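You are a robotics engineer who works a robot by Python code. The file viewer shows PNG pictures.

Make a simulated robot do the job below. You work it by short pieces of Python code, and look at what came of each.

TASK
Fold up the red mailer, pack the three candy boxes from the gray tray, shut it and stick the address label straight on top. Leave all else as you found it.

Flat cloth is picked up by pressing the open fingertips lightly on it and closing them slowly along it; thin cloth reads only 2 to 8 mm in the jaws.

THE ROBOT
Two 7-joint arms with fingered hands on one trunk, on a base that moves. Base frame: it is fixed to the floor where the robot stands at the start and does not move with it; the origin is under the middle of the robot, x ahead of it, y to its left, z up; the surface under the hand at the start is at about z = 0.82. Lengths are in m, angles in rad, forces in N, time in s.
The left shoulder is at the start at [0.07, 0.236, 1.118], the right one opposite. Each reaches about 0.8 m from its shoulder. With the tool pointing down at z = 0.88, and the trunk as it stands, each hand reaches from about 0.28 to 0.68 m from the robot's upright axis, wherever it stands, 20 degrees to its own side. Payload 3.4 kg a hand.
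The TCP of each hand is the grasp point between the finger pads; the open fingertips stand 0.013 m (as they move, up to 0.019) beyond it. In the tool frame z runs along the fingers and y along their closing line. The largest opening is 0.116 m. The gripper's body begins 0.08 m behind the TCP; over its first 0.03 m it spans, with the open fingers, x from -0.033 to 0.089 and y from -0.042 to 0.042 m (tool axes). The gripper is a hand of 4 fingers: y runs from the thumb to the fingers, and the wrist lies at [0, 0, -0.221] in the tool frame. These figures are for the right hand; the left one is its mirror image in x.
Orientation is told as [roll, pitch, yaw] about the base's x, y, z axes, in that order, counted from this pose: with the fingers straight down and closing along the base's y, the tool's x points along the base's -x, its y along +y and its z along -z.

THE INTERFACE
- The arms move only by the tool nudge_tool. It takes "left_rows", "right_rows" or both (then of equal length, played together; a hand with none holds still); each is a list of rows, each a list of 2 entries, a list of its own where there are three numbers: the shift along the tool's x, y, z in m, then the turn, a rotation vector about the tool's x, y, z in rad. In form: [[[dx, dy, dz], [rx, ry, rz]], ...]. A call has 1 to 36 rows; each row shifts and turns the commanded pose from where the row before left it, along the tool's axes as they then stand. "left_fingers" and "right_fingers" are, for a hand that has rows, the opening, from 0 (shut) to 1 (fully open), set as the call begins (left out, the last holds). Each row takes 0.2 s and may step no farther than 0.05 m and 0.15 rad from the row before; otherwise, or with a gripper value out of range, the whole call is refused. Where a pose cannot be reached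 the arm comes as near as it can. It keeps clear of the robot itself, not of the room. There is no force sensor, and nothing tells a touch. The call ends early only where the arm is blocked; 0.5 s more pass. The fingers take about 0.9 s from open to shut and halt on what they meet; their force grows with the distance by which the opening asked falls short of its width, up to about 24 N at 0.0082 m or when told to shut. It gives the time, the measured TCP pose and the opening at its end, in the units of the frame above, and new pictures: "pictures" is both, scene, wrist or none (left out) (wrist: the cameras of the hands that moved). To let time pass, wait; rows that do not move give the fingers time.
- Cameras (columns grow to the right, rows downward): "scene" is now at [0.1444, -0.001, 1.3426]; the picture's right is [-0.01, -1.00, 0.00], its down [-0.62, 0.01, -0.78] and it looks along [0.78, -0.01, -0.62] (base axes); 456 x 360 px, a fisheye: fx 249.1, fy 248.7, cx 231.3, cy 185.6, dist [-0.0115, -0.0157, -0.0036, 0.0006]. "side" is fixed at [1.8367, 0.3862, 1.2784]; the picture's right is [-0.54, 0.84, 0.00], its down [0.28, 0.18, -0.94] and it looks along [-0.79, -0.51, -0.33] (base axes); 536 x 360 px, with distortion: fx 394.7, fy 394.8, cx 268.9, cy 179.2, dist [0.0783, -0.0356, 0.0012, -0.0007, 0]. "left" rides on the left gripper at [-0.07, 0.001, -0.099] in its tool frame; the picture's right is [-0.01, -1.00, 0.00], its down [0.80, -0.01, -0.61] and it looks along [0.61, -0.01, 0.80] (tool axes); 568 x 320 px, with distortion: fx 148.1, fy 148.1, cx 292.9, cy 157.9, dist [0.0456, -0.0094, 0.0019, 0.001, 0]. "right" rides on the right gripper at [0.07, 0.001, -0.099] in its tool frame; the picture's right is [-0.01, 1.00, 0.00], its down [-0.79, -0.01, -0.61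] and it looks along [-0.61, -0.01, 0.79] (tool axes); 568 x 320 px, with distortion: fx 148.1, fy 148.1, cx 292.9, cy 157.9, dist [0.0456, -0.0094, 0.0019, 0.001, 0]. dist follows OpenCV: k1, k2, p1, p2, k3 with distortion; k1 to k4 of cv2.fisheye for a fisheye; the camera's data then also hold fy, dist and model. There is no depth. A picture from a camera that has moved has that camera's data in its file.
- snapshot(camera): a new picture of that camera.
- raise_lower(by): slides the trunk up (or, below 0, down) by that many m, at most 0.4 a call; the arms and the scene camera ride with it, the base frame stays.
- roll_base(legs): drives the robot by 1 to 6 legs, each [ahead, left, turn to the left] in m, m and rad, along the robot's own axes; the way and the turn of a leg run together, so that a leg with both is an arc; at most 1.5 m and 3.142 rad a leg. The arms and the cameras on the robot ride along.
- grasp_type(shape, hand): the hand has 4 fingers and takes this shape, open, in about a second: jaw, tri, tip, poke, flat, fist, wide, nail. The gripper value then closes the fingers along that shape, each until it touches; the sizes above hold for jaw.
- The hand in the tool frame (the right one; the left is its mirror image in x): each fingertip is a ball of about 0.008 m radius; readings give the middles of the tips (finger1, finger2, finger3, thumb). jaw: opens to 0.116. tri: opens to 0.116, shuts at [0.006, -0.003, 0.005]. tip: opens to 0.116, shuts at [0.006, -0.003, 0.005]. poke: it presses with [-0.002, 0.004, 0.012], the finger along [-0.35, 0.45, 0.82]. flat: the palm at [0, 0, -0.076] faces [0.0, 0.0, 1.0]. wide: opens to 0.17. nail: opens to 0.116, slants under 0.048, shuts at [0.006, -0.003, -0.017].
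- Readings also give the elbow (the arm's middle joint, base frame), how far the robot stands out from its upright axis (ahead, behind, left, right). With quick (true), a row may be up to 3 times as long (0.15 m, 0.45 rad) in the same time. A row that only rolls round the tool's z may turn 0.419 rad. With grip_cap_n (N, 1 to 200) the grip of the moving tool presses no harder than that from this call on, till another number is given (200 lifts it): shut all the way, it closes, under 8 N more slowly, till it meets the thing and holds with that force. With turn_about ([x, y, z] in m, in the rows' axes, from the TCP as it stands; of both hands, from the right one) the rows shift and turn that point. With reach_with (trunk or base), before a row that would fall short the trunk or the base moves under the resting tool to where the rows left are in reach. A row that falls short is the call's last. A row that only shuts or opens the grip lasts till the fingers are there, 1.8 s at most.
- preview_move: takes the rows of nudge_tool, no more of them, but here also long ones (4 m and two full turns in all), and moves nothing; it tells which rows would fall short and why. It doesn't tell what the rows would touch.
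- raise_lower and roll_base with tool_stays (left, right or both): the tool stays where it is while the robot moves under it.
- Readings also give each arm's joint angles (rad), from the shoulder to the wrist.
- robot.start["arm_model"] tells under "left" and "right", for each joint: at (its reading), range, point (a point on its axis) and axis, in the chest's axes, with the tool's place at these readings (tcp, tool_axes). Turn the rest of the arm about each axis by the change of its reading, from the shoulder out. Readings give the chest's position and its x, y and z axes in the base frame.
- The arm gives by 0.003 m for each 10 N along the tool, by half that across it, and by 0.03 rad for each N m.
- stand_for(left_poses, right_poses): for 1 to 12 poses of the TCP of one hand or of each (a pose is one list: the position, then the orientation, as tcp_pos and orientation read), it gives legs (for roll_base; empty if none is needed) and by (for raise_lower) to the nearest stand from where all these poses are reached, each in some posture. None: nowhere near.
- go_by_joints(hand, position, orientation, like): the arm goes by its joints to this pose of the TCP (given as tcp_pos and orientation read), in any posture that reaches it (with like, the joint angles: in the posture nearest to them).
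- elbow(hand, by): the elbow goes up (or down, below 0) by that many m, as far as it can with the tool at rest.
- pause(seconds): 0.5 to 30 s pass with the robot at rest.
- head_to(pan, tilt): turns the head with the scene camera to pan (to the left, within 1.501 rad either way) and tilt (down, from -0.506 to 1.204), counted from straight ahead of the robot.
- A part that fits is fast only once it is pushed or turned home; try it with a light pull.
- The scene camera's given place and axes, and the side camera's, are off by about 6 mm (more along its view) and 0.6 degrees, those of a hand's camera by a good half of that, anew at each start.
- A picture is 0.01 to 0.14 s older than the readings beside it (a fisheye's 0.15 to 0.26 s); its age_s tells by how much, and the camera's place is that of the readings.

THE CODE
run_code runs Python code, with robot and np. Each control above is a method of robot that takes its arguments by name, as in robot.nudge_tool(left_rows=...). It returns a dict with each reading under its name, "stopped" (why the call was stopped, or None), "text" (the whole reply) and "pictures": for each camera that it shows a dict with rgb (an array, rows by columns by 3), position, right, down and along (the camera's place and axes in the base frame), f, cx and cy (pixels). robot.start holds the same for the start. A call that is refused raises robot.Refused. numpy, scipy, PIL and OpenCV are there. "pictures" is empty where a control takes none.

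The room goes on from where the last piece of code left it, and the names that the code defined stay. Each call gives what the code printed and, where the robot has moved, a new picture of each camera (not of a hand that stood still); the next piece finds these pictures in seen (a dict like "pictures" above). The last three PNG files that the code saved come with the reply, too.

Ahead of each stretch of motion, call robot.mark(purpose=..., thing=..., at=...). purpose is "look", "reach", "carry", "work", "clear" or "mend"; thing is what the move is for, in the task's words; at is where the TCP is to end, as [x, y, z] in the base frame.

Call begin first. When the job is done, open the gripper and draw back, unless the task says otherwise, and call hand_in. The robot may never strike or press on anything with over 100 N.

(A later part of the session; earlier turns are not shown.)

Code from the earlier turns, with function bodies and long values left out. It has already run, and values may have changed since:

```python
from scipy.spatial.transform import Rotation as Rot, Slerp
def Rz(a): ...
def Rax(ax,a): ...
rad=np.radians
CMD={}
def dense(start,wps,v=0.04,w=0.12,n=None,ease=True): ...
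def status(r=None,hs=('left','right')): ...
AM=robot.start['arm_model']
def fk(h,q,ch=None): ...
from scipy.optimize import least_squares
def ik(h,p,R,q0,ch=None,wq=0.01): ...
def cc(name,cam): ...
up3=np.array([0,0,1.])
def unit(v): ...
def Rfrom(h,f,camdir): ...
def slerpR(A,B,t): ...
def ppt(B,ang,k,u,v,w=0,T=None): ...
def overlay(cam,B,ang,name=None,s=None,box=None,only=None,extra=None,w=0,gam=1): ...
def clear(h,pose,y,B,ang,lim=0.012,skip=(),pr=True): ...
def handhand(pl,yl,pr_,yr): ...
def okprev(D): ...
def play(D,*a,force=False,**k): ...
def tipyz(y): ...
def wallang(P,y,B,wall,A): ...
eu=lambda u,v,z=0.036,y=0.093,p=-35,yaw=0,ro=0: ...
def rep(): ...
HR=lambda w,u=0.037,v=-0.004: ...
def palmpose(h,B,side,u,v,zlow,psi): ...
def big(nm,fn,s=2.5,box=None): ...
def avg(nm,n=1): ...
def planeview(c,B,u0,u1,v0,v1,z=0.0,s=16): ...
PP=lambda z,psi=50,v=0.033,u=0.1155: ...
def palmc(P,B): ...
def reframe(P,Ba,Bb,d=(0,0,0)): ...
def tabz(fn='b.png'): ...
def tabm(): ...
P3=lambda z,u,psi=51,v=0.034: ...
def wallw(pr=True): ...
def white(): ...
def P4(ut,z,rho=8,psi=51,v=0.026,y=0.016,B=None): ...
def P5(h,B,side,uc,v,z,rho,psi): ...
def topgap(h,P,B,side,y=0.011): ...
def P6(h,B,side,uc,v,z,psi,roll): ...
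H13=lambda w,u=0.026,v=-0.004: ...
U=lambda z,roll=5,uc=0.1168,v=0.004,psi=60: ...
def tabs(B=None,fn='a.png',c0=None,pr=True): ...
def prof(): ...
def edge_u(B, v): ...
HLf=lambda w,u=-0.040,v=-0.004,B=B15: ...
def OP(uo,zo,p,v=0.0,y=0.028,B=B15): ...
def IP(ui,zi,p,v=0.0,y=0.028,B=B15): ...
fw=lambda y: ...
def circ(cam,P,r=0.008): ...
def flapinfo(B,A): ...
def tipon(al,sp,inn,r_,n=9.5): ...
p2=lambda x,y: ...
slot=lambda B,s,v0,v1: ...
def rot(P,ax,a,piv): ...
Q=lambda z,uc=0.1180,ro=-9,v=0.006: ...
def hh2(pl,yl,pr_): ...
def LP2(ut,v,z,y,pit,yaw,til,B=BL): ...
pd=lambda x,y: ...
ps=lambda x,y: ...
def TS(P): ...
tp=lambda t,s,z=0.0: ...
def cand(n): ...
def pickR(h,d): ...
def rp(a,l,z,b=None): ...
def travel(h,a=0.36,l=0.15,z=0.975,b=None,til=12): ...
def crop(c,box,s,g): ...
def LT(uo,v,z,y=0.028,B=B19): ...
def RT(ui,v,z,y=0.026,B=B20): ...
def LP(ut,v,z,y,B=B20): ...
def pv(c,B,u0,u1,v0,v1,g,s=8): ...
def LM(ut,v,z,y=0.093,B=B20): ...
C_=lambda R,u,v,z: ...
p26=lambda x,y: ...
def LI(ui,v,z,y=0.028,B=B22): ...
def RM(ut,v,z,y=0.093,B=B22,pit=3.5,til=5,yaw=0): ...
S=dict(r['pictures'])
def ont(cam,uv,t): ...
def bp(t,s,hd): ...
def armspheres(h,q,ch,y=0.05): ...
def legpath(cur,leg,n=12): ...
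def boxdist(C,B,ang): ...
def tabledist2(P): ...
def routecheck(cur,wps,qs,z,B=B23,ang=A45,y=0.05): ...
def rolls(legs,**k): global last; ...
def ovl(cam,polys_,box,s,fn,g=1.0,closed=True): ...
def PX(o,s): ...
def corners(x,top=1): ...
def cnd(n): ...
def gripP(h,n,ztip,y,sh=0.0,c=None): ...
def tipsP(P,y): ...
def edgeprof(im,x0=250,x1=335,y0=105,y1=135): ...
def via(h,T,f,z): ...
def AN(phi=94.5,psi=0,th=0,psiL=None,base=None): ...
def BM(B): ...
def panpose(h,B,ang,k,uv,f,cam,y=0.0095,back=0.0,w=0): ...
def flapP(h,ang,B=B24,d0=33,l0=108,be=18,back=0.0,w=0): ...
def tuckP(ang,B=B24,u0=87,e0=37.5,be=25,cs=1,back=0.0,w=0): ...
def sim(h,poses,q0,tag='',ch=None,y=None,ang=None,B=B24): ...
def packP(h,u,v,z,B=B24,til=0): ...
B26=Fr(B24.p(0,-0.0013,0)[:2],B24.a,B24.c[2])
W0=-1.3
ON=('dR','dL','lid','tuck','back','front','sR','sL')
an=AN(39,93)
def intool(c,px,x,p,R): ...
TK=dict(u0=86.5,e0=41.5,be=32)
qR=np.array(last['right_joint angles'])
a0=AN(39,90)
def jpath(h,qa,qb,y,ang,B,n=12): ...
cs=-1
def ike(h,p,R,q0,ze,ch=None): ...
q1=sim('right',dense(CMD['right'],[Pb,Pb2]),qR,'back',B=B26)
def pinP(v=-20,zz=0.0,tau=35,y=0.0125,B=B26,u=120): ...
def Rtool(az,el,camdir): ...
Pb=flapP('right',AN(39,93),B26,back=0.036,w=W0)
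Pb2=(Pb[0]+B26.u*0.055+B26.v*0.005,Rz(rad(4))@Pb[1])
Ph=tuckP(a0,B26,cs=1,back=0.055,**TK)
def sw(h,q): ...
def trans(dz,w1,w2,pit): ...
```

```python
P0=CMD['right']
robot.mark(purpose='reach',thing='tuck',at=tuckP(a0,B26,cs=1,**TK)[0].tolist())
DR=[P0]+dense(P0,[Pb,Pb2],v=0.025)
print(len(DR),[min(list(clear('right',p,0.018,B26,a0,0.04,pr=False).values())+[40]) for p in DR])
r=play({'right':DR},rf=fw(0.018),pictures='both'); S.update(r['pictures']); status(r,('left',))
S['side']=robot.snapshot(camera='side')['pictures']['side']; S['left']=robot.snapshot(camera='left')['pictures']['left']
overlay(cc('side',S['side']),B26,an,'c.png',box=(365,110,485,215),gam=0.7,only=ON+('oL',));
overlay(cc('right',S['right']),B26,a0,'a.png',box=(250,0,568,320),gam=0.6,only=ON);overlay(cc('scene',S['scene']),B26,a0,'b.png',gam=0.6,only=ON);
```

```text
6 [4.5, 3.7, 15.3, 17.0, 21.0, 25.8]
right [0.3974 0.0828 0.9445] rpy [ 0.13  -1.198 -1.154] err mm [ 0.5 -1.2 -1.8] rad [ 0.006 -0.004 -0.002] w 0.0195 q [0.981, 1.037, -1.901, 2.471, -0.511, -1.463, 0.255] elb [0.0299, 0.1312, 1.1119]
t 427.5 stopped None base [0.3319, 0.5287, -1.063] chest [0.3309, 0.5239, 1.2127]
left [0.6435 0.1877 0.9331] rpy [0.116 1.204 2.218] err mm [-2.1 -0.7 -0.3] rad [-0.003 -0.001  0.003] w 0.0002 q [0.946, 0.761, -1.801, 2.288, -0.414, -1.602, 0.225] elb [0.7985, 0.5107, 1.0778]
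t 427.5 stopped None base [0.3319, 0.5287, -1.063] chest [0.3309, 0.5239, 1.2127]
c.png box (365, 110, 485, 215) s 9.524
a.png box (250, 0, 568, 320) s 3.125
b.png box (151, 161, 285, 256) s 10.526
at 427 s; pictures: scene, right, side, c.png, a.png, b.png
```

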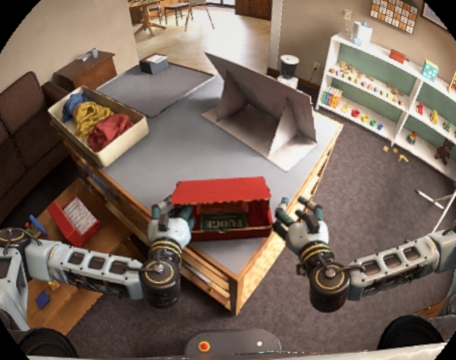

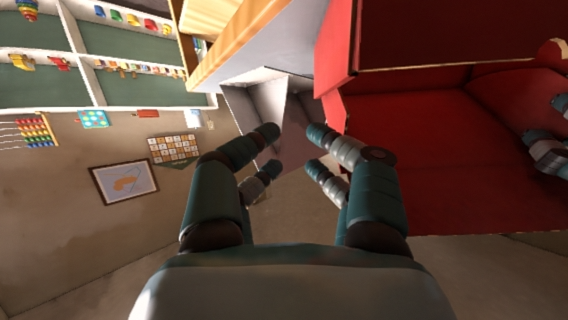

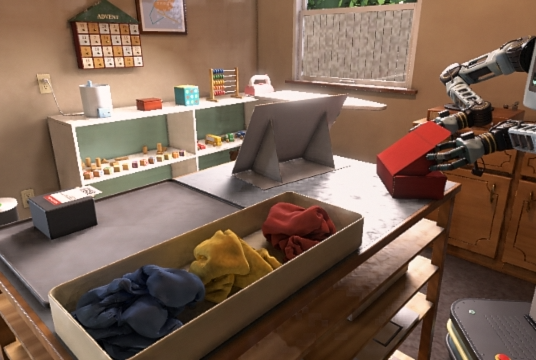

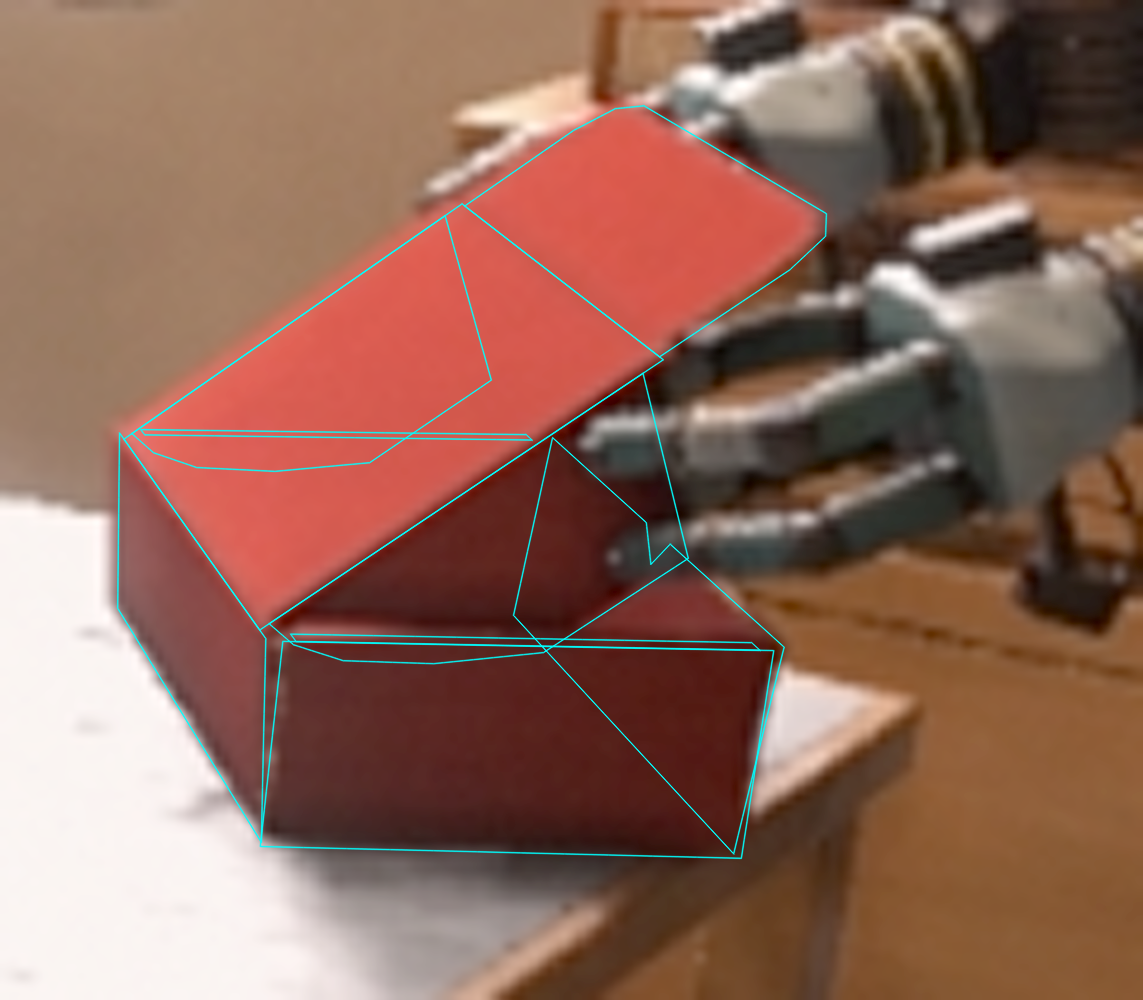

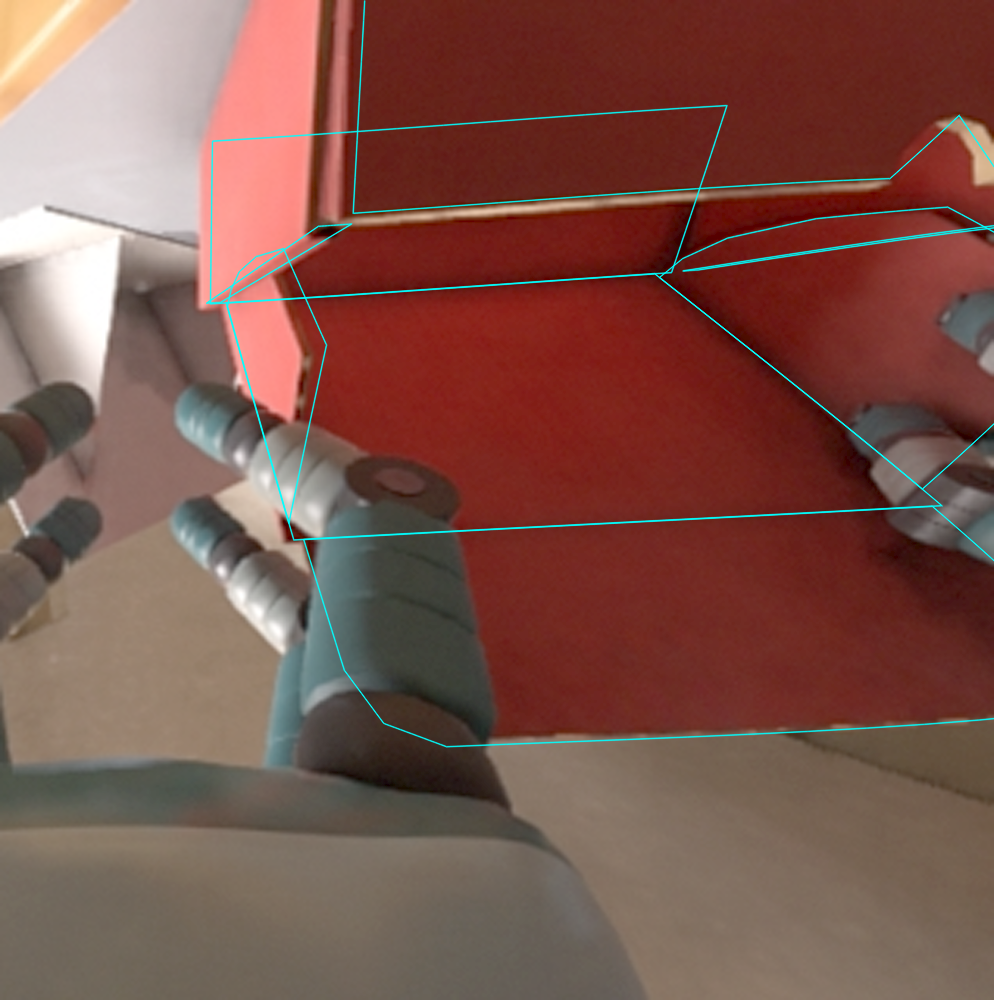

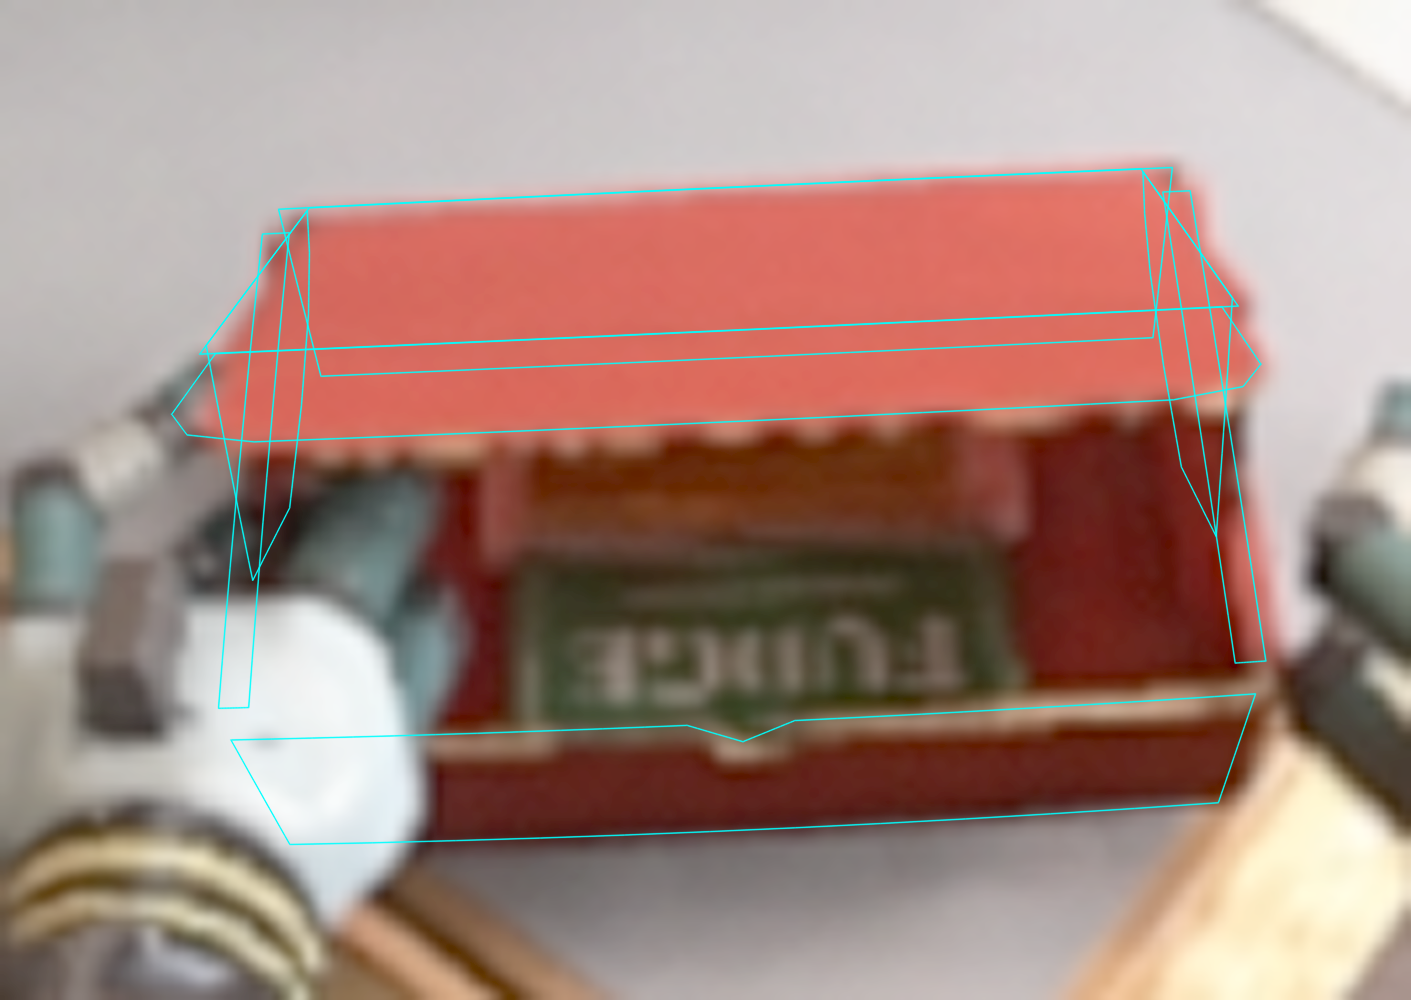

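```python
r=robot.elbow(hand='right',by=-0.125); last=r; print(r['text'][:200]); status(r)
qR=np.array(last['right_joint angles'])
def tiltR(R,a): ax=unit(np.cross(up3,R[:,2])); return Rax(ax,rad(a))@R
path=dense(CMD['right'],[(B26.p(0.185,-0.03,0.13),tiltR(slerpR(Pb2[1],Ph[1],0.3),4)),(B26.p(0.175,-0.05,0.165),tiltR(slerpR(Pb2[1],Ph[1],0.7),4)),Ph],w=0.135)
qq=sim('right',path,qR,'tr',B=B26); print(len(path),[min(list(clear('right',p,0.02,B26,a0,0.04,pr=False).values())+[40]) for p in path]); print(okprev({'right':path}))
```

```text
time_s: 429.6
left_tcp_pos: [0.6458, 0.1869, 0.9349]
left_orientation: [0.106, 1.201, 2.208]
left_gripper_width: 0.0002
left_shape: wide
left_fingertips: [[-0.0186, 0.0076, 0.0046], [0.0181, 0.0095, 0
left [0.6458 0.1869 0.9349] rpy [0.106 1.201 2.208] err mm [ 0.2 -1.5  1.5] rad [ 0.002 -0.002  0.002] w 0.0002 q [0.946, 0.761, -1.799, 2.286, -0.407, -1.599, 0.222] elb [0.7985, 0.5107, 1.0778]
right [0.3974 0.0829 0.9443] rpy [ 0.125 -1.199 -1.147] err mm [ 0.5 -1.1 -2. ] rad [ 0.004 -0.003  0.   ] w 0.0195 q [-0.387, 0.658, -0.565, 2.471, -0.672, -0.967, -0.487] elb [-0.0074, 0.3312, 0.9921]
t 429.6 stopped None base [0.3319, 0.5287, -1.063] chest [0.331, 0.5241, 1.2125]
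tr right q [-0.31  0.53  0.2   2.39  1.51 -1.15 -0.2 ] maxstep 0.23 worst 0.0000 elb [ 0.39 -0.45  0.15] wr [ 0.32 -0.18  0.27] card 0.236
16 [21.5, 20.6, 27.7, 32.8, 31.9, 33.0, 35.9, 40, 40, 39.4, 38.3, 36.0, 33.5, 32.7, 32.4, 34.1]
True
at 430 s; pictures: scene, side
```

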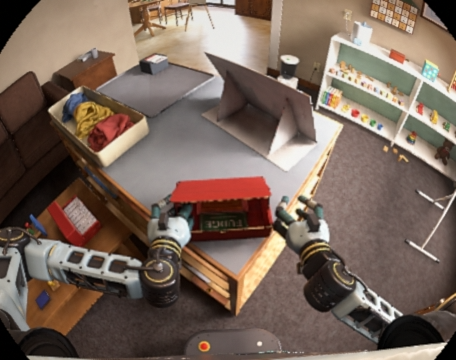

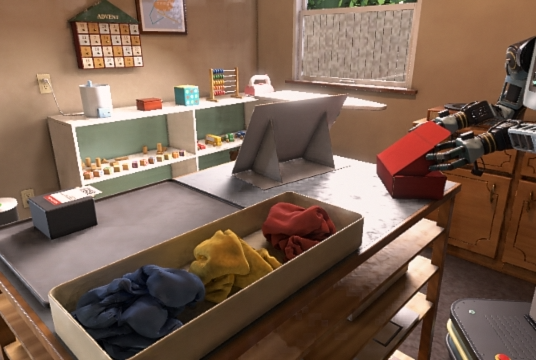

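```python
r=play({'right':path},pictures='both'); S.update(r['pictures'])
overlay(cc('right',S['right']),B26,a0,'a.png',box=(150,0,450,260),gam=0.7,only=ON+('oR',));overlay(cc('scene',S['scene']),B26,a0,'b.png',box=(150,140,340,270),gam=0.7,only=ON);
```

```text
right [0.4054 0.1211 1.0231] rpy [ 1.171  0.562 -1.745] err mm [ 0.1 -0.7 -0.6] rad [-0.002 -0.004 -0.003] w 0.0195 q [-0.342, 0.571, 0.197, 2.382, 1.541, -1.094, -0.227] elb [0.0041, 0.3192, 0.9855]
t 433.6 stopped None base [0.3319, 0.5287, -1.063] chest [0.3308, 0.524, 1.2125]
a.png box (150, 0, 450, 260) s 3.846
b.png box (150, 140, 340, 270) s 7.692
at 434 s; pictures: scene, right, side, a.png, b.png
```

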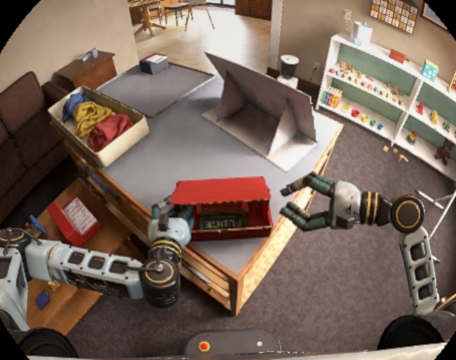

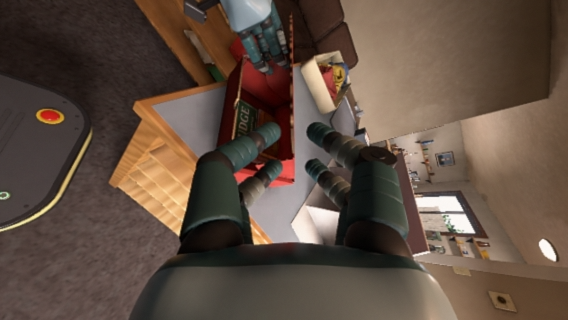

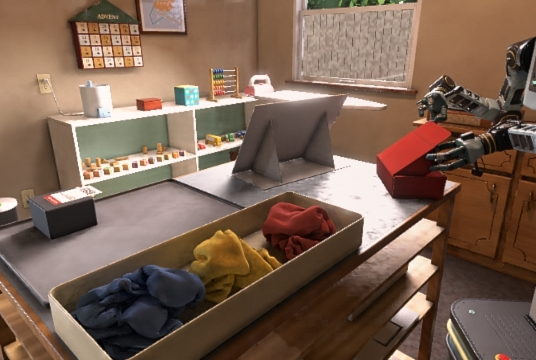

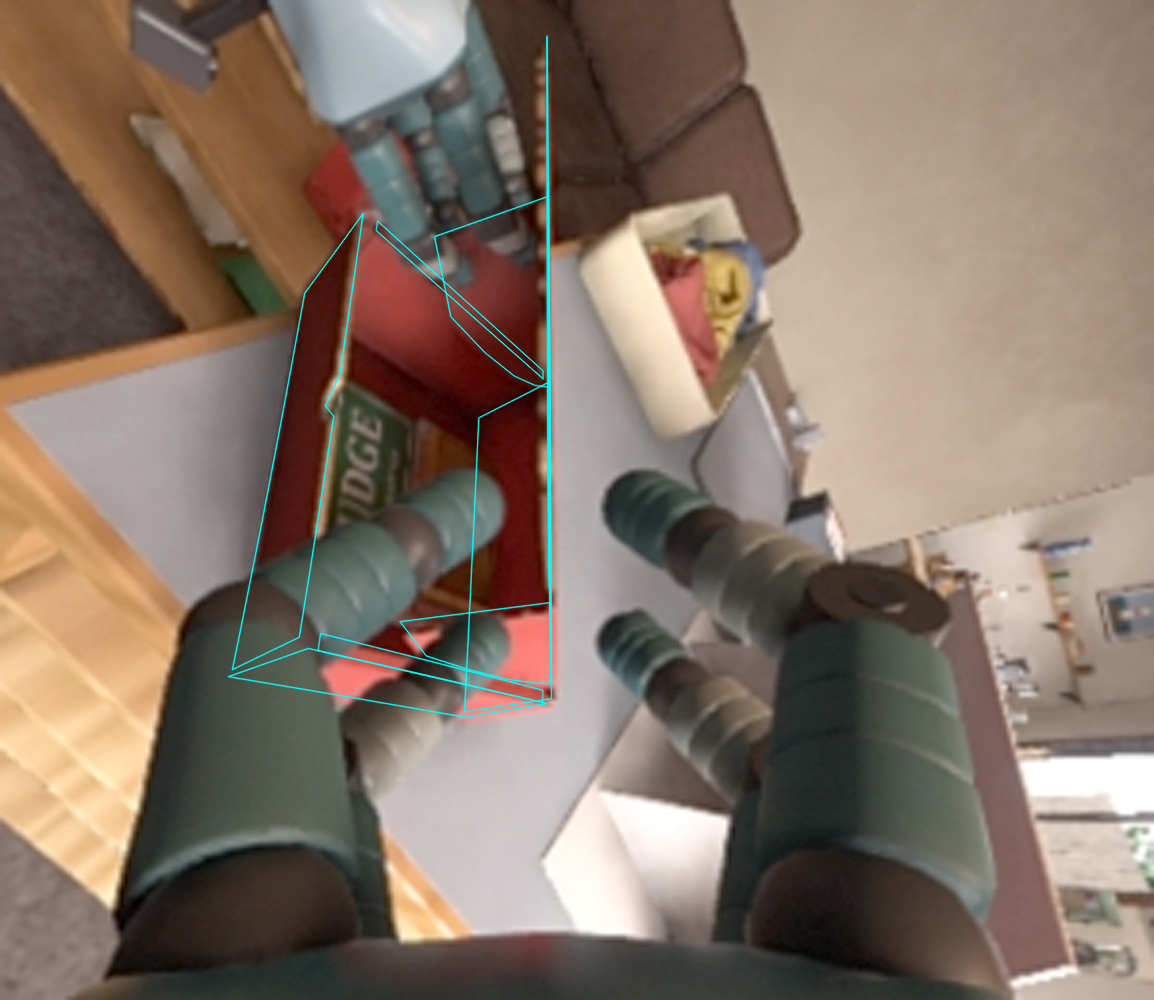

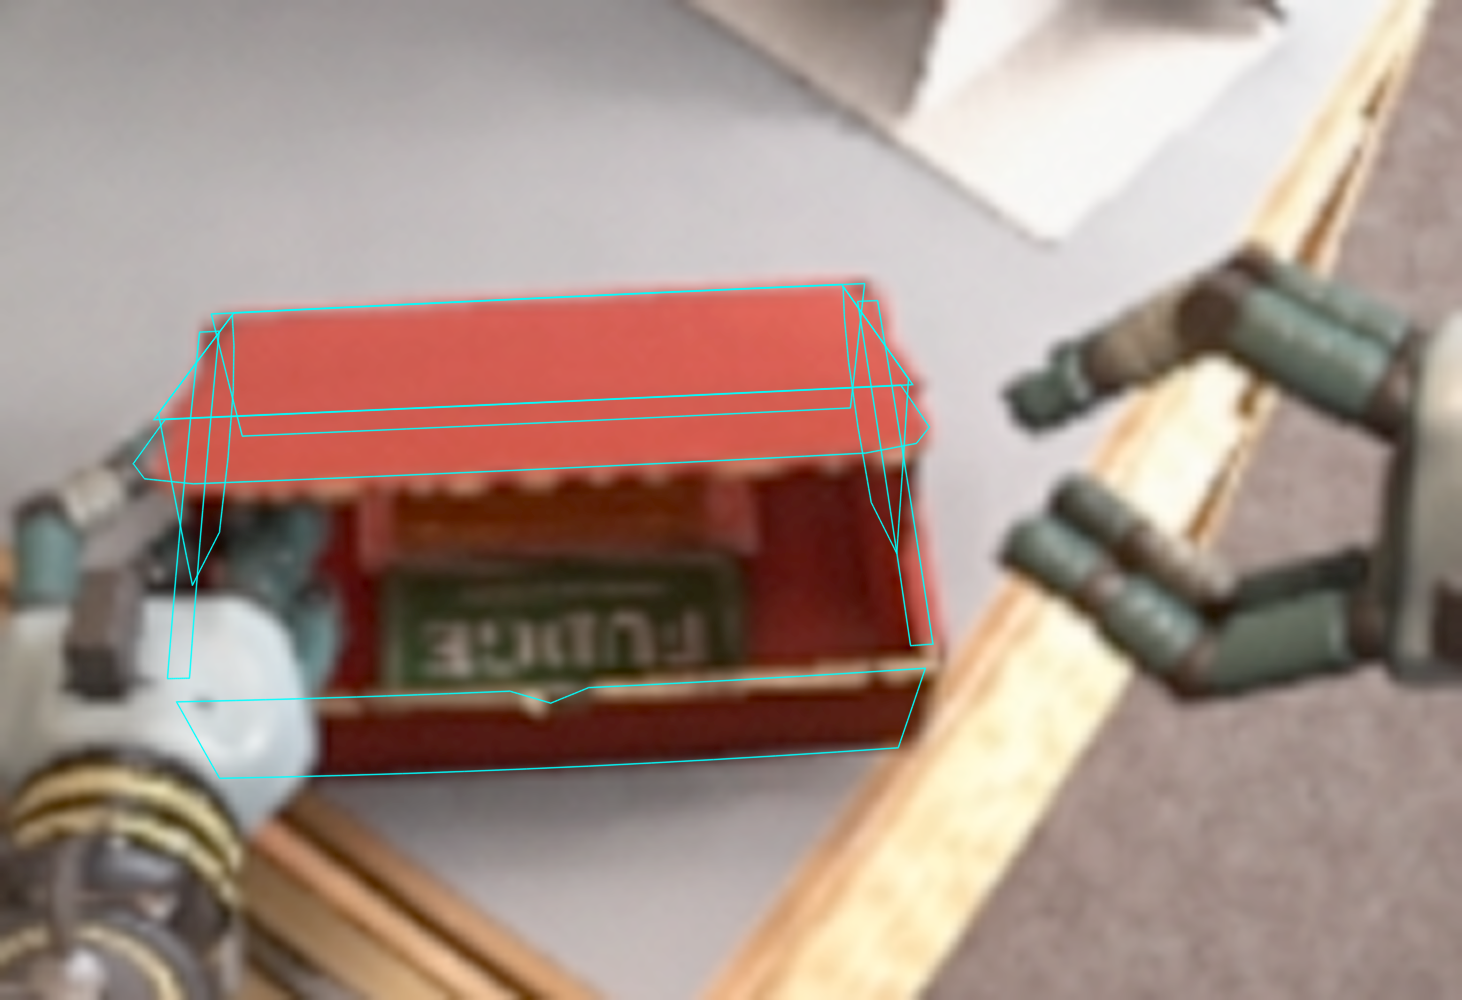

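```python
TK=dict(u0=86.5,e0=40.0,be=32); WT=1.3
Pt=tuckP(a0,B26,cs=1,w=WT,**TK)
r=play({'right':dense(CMD['right'],[Pt],n=4)})
r=play({'right':[Pt]*2},rf=0.0,grip_cap_n=24,pictures='both'); S.update(r['pictures']); print(r['right_fingertips']); status(r,('left',))
S['left']=robot.snapshot(camera='left')['pictures']['left']; S['side']=robot.snapshot(camera='side')['pictures']['side']
overlay(cc('left',S['left']),B26,a0,'a.png',box=(0,100,320,320),gam=0.6,only=ON);overlay(cc('scene',S['scene']),B26,a0,'b.png',box=(150,140,340,270),gam=0.7,only=ON)
overlay(cc('side',S['side']),B26,an,'c.png',box=(365,100,485,205),gam=0.7,only=ON+('oL',));
```

```text
right [0.4591 0.1249 1.0031] rpy [ 1.169  0.562 -1.741] err mm [ 1.8  0.8 -0.3] rad [-0.001 -0.003  0.002] w 0.0195 q [-0.201, 0.534, -0.051, 2.309, 1.356, -1.009, -0.168] elb [0.0292, 0.3052, 0.9744]
t 434.8 stopped None base [0.3319, 0.5287, -1.063] chest [0.3311, 0.5239, 1.2125]
right [0.4589 0.1249 1.0025] rpy [ 1.17  0.56 -1.74] err mm [ 1.6  0.8 -0.9] rad [-0.004 -0.003  0.002] w 0.0001 q [-0.201, 0.534, -0.051, 2.309, 1.354, -1.009, -0.168] elb [0.0263, 0.2989, 0.9743]
t 436.5 stopped None base [0.3319, 0.5287, -1.063] chest [0.3312, 0.5238, 1.2125]
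[[0.0188, 0.008, 0.004], [-0.0188, 0.0068, 0.0054], [-0.0197, -0.0056, 0.004], [0.0191, -0.0044, 0.0041]]
left [0.6458 0.1871 0.9345] rpy [0.104 1.203 2.204] err mm [ 0.2 -1.3  1.1] rad [ 0.001 -0.003 -0.   ] w 0.0002 q [0.946, 0.761, -1.801, 2.286, -0.412, -1.6, 0.222] elb [0.7985, 0.5107, 1.0778]
t 436.5 stopped None base [0.3319, 0.5287, -1.063] chest [0.3312, 0.5238, 1.2125]
a.png box (0, 100, 320, 320) s 4.545
b.png box (150, 140, 340, 270) s 7.692
c.png box (365, 100, 485, 205) s 9.524
at 436 s; pictures: scene, right, side, a.png, b.png, c.png
```

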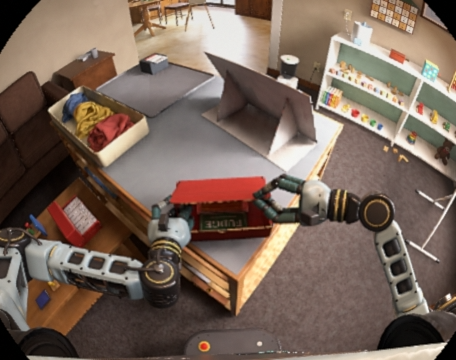

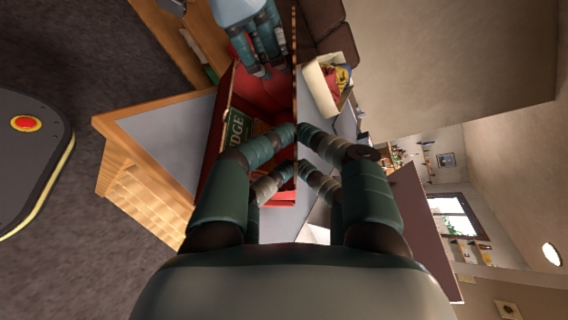

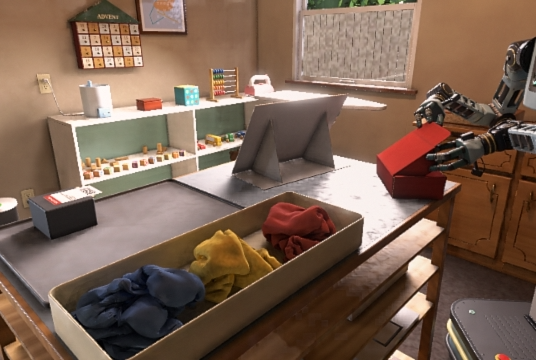

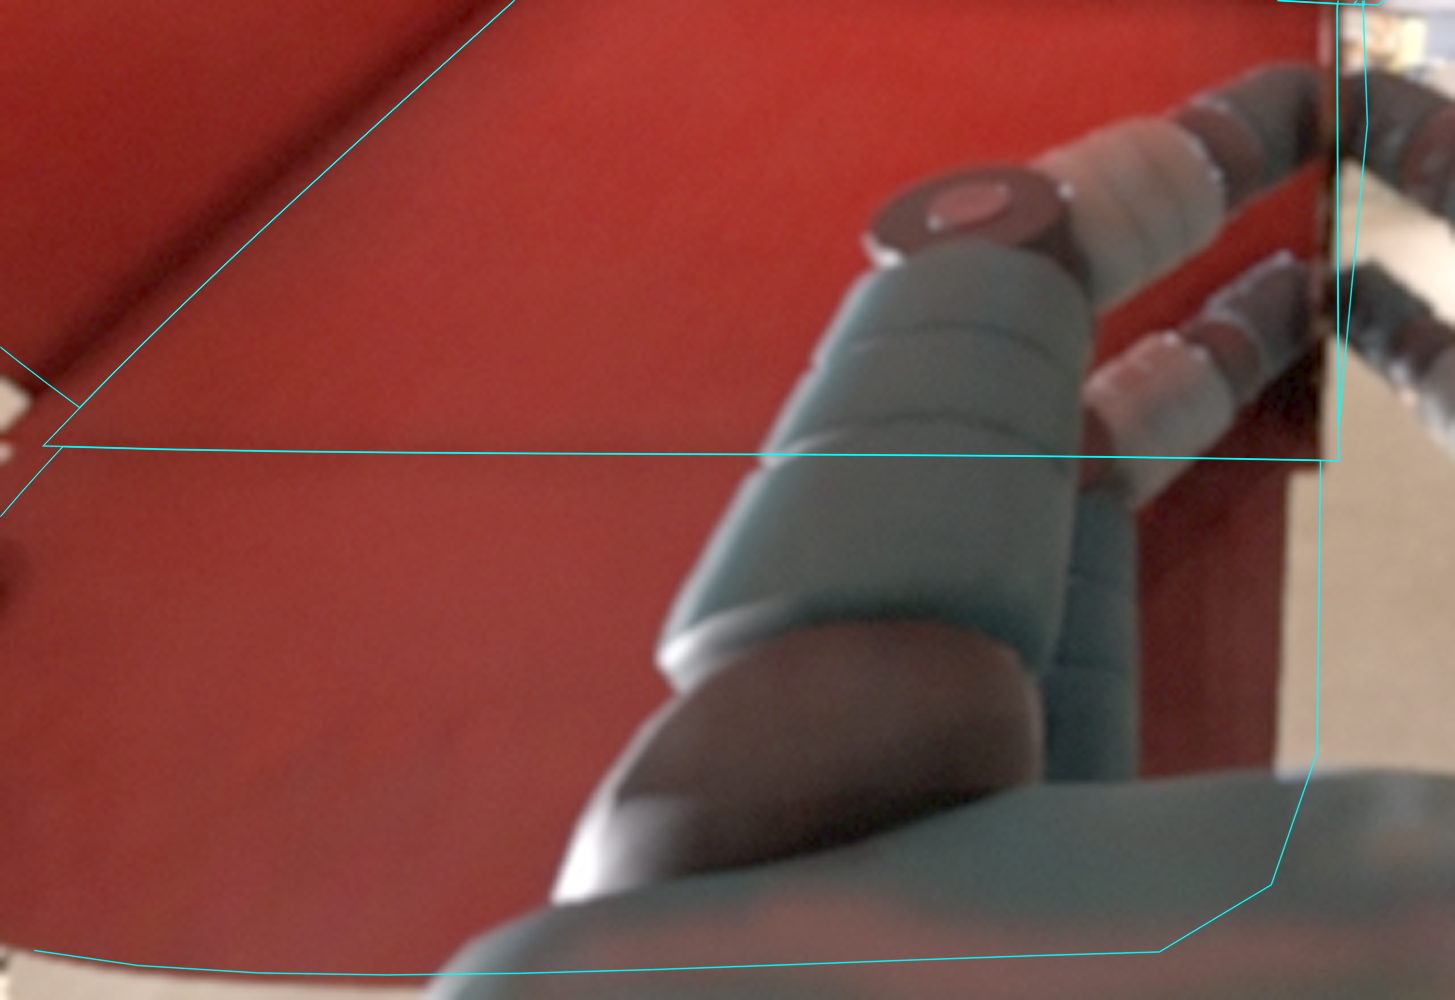

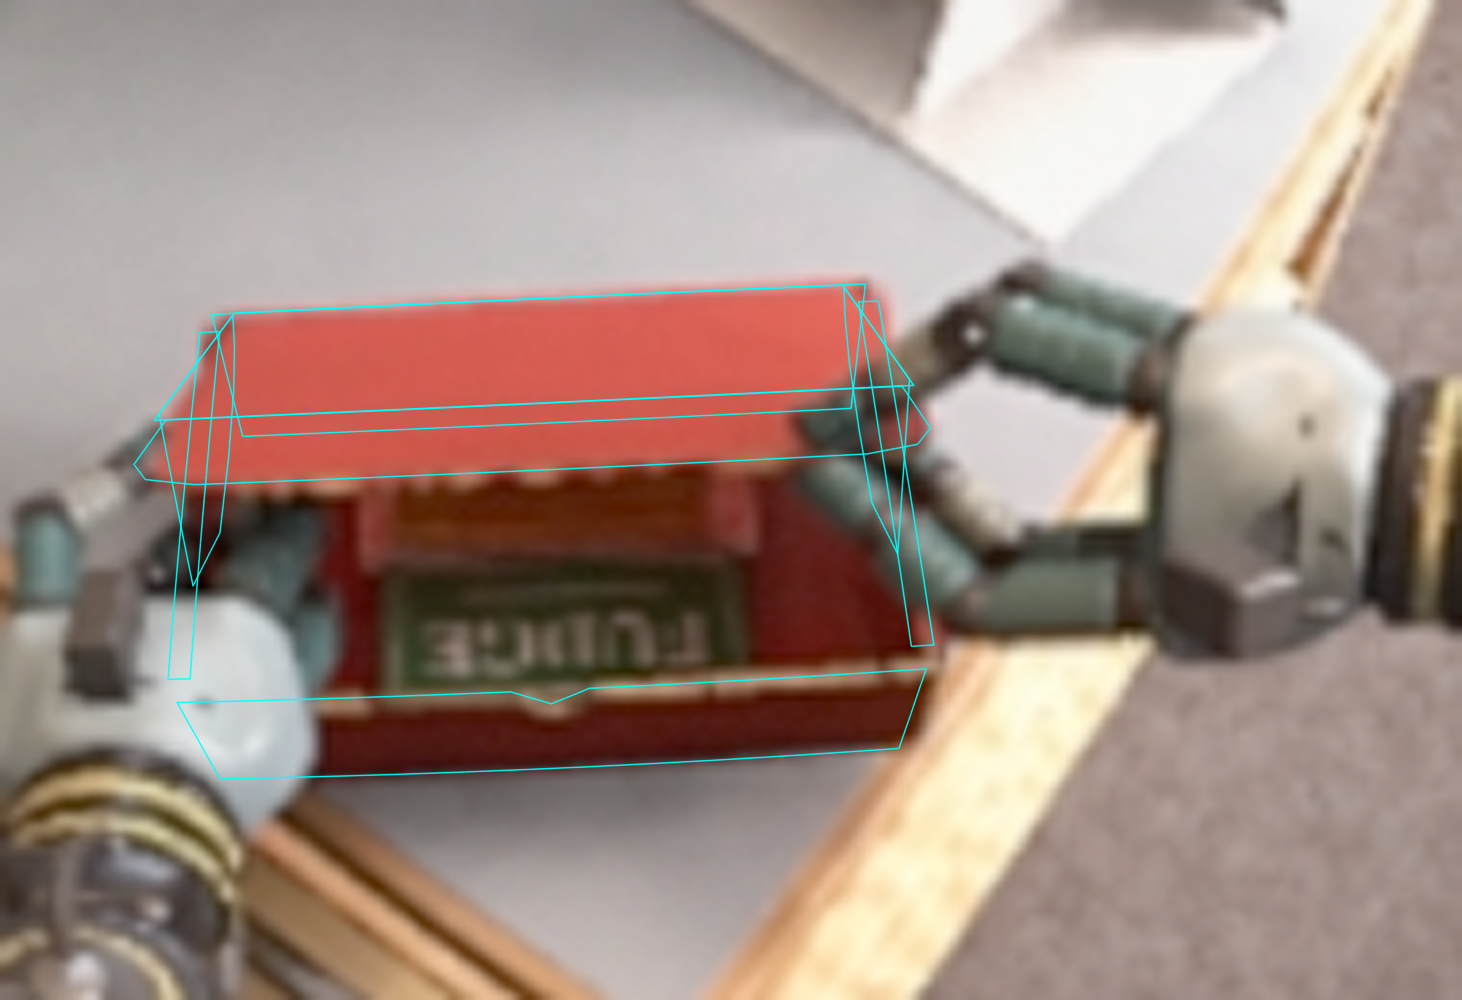

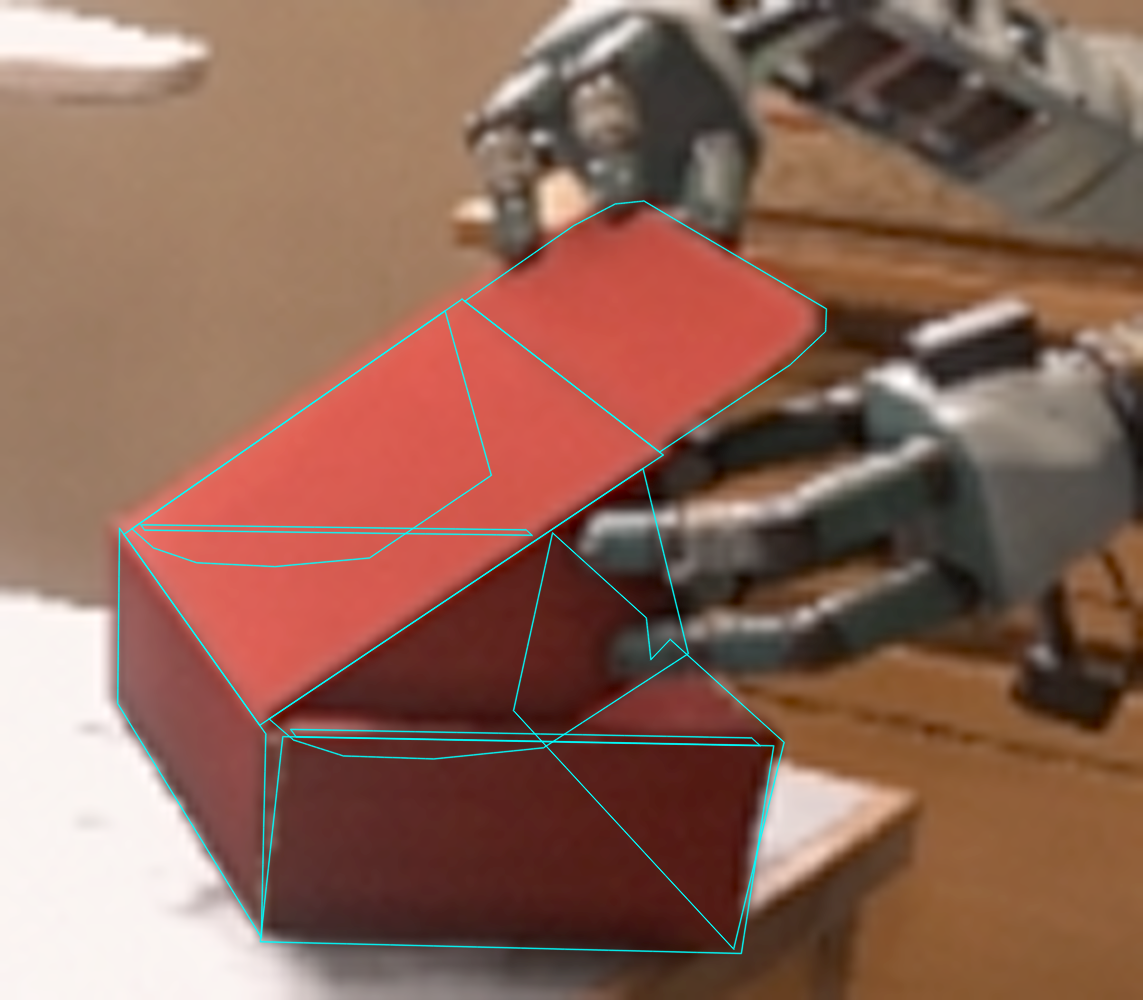

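```python
def pushP(ang,e,al,B=B26,u=5,y=0.045,off=0.0):
    ball=ppt(B,ang,'tuck',u,279.8+e,-9.3-off); a=rad(al); f=-up3*np.cos(a)+B.v*np.sin(a); fr=-B.v*np.cos(a)-up3*np.sin(a)
    return (ball-fr*y-f*tipyz(y),Rfrom('left',f,-B.u))
PbL=flapP('left',AN(39,93),B26,back=0.036,w=W0); PbL2=(PbL[0]-B26.u*0.055+B26.v*0.005,Rz(rad(-4))@PbL[1])
P0=CMD['left']; DL=[P0]+dense(P0,[PbL,PbL2],v=0.025)
a62=AN(41,87,62); Pp=pushP(a62,44,35); Pph=(Pp[0]+up3*0.062,Pp[1])
qL=sim('left',DL,np.array(last['left_joint angles']),'out',B=B26)
pathL=dense(PbL2,[(B26.p(-0.185,-0.05,0.18),slerpR(PbL2[1],Pph[1],0.3)),(B26.p(-0.13,-0.045,0.245),slerpR(PbL2[1],Pph[1],0.7)),Pph],w=0.135)
qq=sim('left',pathL,qL,'up',B=B26); print(len(pathL),[min(list(clear('left',p,0.045,B26,a0,0.04,pr=False).values())+[40]) for p in pathL])
nn=len(pathL); ths=62*np.clip(np.r_[0.03,np.linspace(0.11,0.97,10),[1.0]*(nn-11)],0,1)
pathR=[tuckP(AN(39+2*t/62,88,t),B26,cs=1,w=WT,**TK) for t in ths]
print([handhand(a,0.045,b,0.008)[0] for a,b in zip(pathL,pathR)],handhand(Pp,0.045,pathR[-1],0.012))
qq=sim('left',dense(Pph,[Pp])+[pushP(AN(41-8*s,87,62+42*s),44-6*s,35-5*s) for s in np.linspace(0,1,6)]+[pushP(AN(33-17*s,87,104),38-5*s,30-16*s) for s in np.linspace(0,1,6)],qq,'push',B=B26)
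clear('left',pushP(AN(16,87,104),33,14),0.045,B26,AN(16,87,104),0.02)
robot.mark(purpose='clear',thing='left dust flap',at=PbL2[0].tolist())
r=play({'left':DL},lf=fw(0.018),pictures='both'); S.update(r['pictures']); status(r,('right',))
S['side']=robot.snapshot(camera='side')['pictures']['side']
overlay(cc('side',S['side']),B26,an,'c.png',box=(365,100,485,205),gam=0.7,only=ON+('oL',));overlay(cc('scene',S['scene']),B26,a0,'b.png',box=(130,140,320,270),gam=0.7,only=ON);
```

```text
out left q [ 0.99  1.1  -1.89  2.49 -0.51 -1.42  0.25] maxstep 0.15 worst 0.0000 elb [-0.46 -0.29  0.3 ] wr [-0.17 -0.27  0.2 ] card 0.413
up left q [ 1.22  0.26 -1.16  2.09  0.73 -2.01 -1.71] maxstep 0.72 worst 0.0448 elb [-0.27 -0.15  0.3 ] wr [ 0.   -0.17  0.42] card 0.284
14 [14.0, 15.9, 17.4, 19.9, 21.7, 21.8, 22.9, 23.9, 24.5, 19.2, 8.9, 7.7, 9.8, 11.0]
[0.172, 0.18, 0.186, 0.191, 0.193, 0.192, 0.188, 0.182, 0.174, 0.162, 0.142, 0.115, 0.085, 0.071] (0.037, 'distb+', 'tipc+')
push left q [ 1.02  0.28 -1.25  1.76  0.82 -1.73 -1.86] maxstep 0.06 worst 0.0000 elb [-0.28 -0.18  0.25] wr [ 0.   -0.08  0.3 ] card 0.261
   left front: tipc+ 0, tipb+ 0, distc+ 3, distb+ 3 | lid: tipb- 1, tipc- 1, distc- 8, distb- 8 | tuck: tipb+ -0, tipc+ -0, distb+ 3, distc+ 3
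left [0.6787 0.2402 0.9465] rpy [0.114 1.199 2.146] err mm [-0.8  0.5  0.2] rad [0.002 0.002 0.002] w 0.0218 q [0.956, 1.087, -1.876, 2.484, -0.525, -1.422, 0.244] elb [0.8291, 0.5866, 1.1169]
t 438.9 stopped None base [0.3319, 0.5287, -1.063] chest [0.331, 0.5245, 1.2122]
right [0.4589 0.125  1.0026] rpy [ 1.169  0.561 -1.744] err mm [ 1.6  0.9 -0.8] rad [-0.002 -0.003 -0.001] w 0.0001 q [-0.201, 0.534, -0.051, 2.309, 1.356, -1.009, -0.166] elb [0.0286, 0.2977, 0.9741]
t 438.9 stopped None base [0.3319, 0.5287, -1.063] chest [0.331, 0.5245, 1.2122]
c.png box (365, 100, 485, 205) s 9.524
b.png box (130, 140, 320, 270) s 7.692
at 439 s; pictures: scene, left, side, c.png, b.png
```

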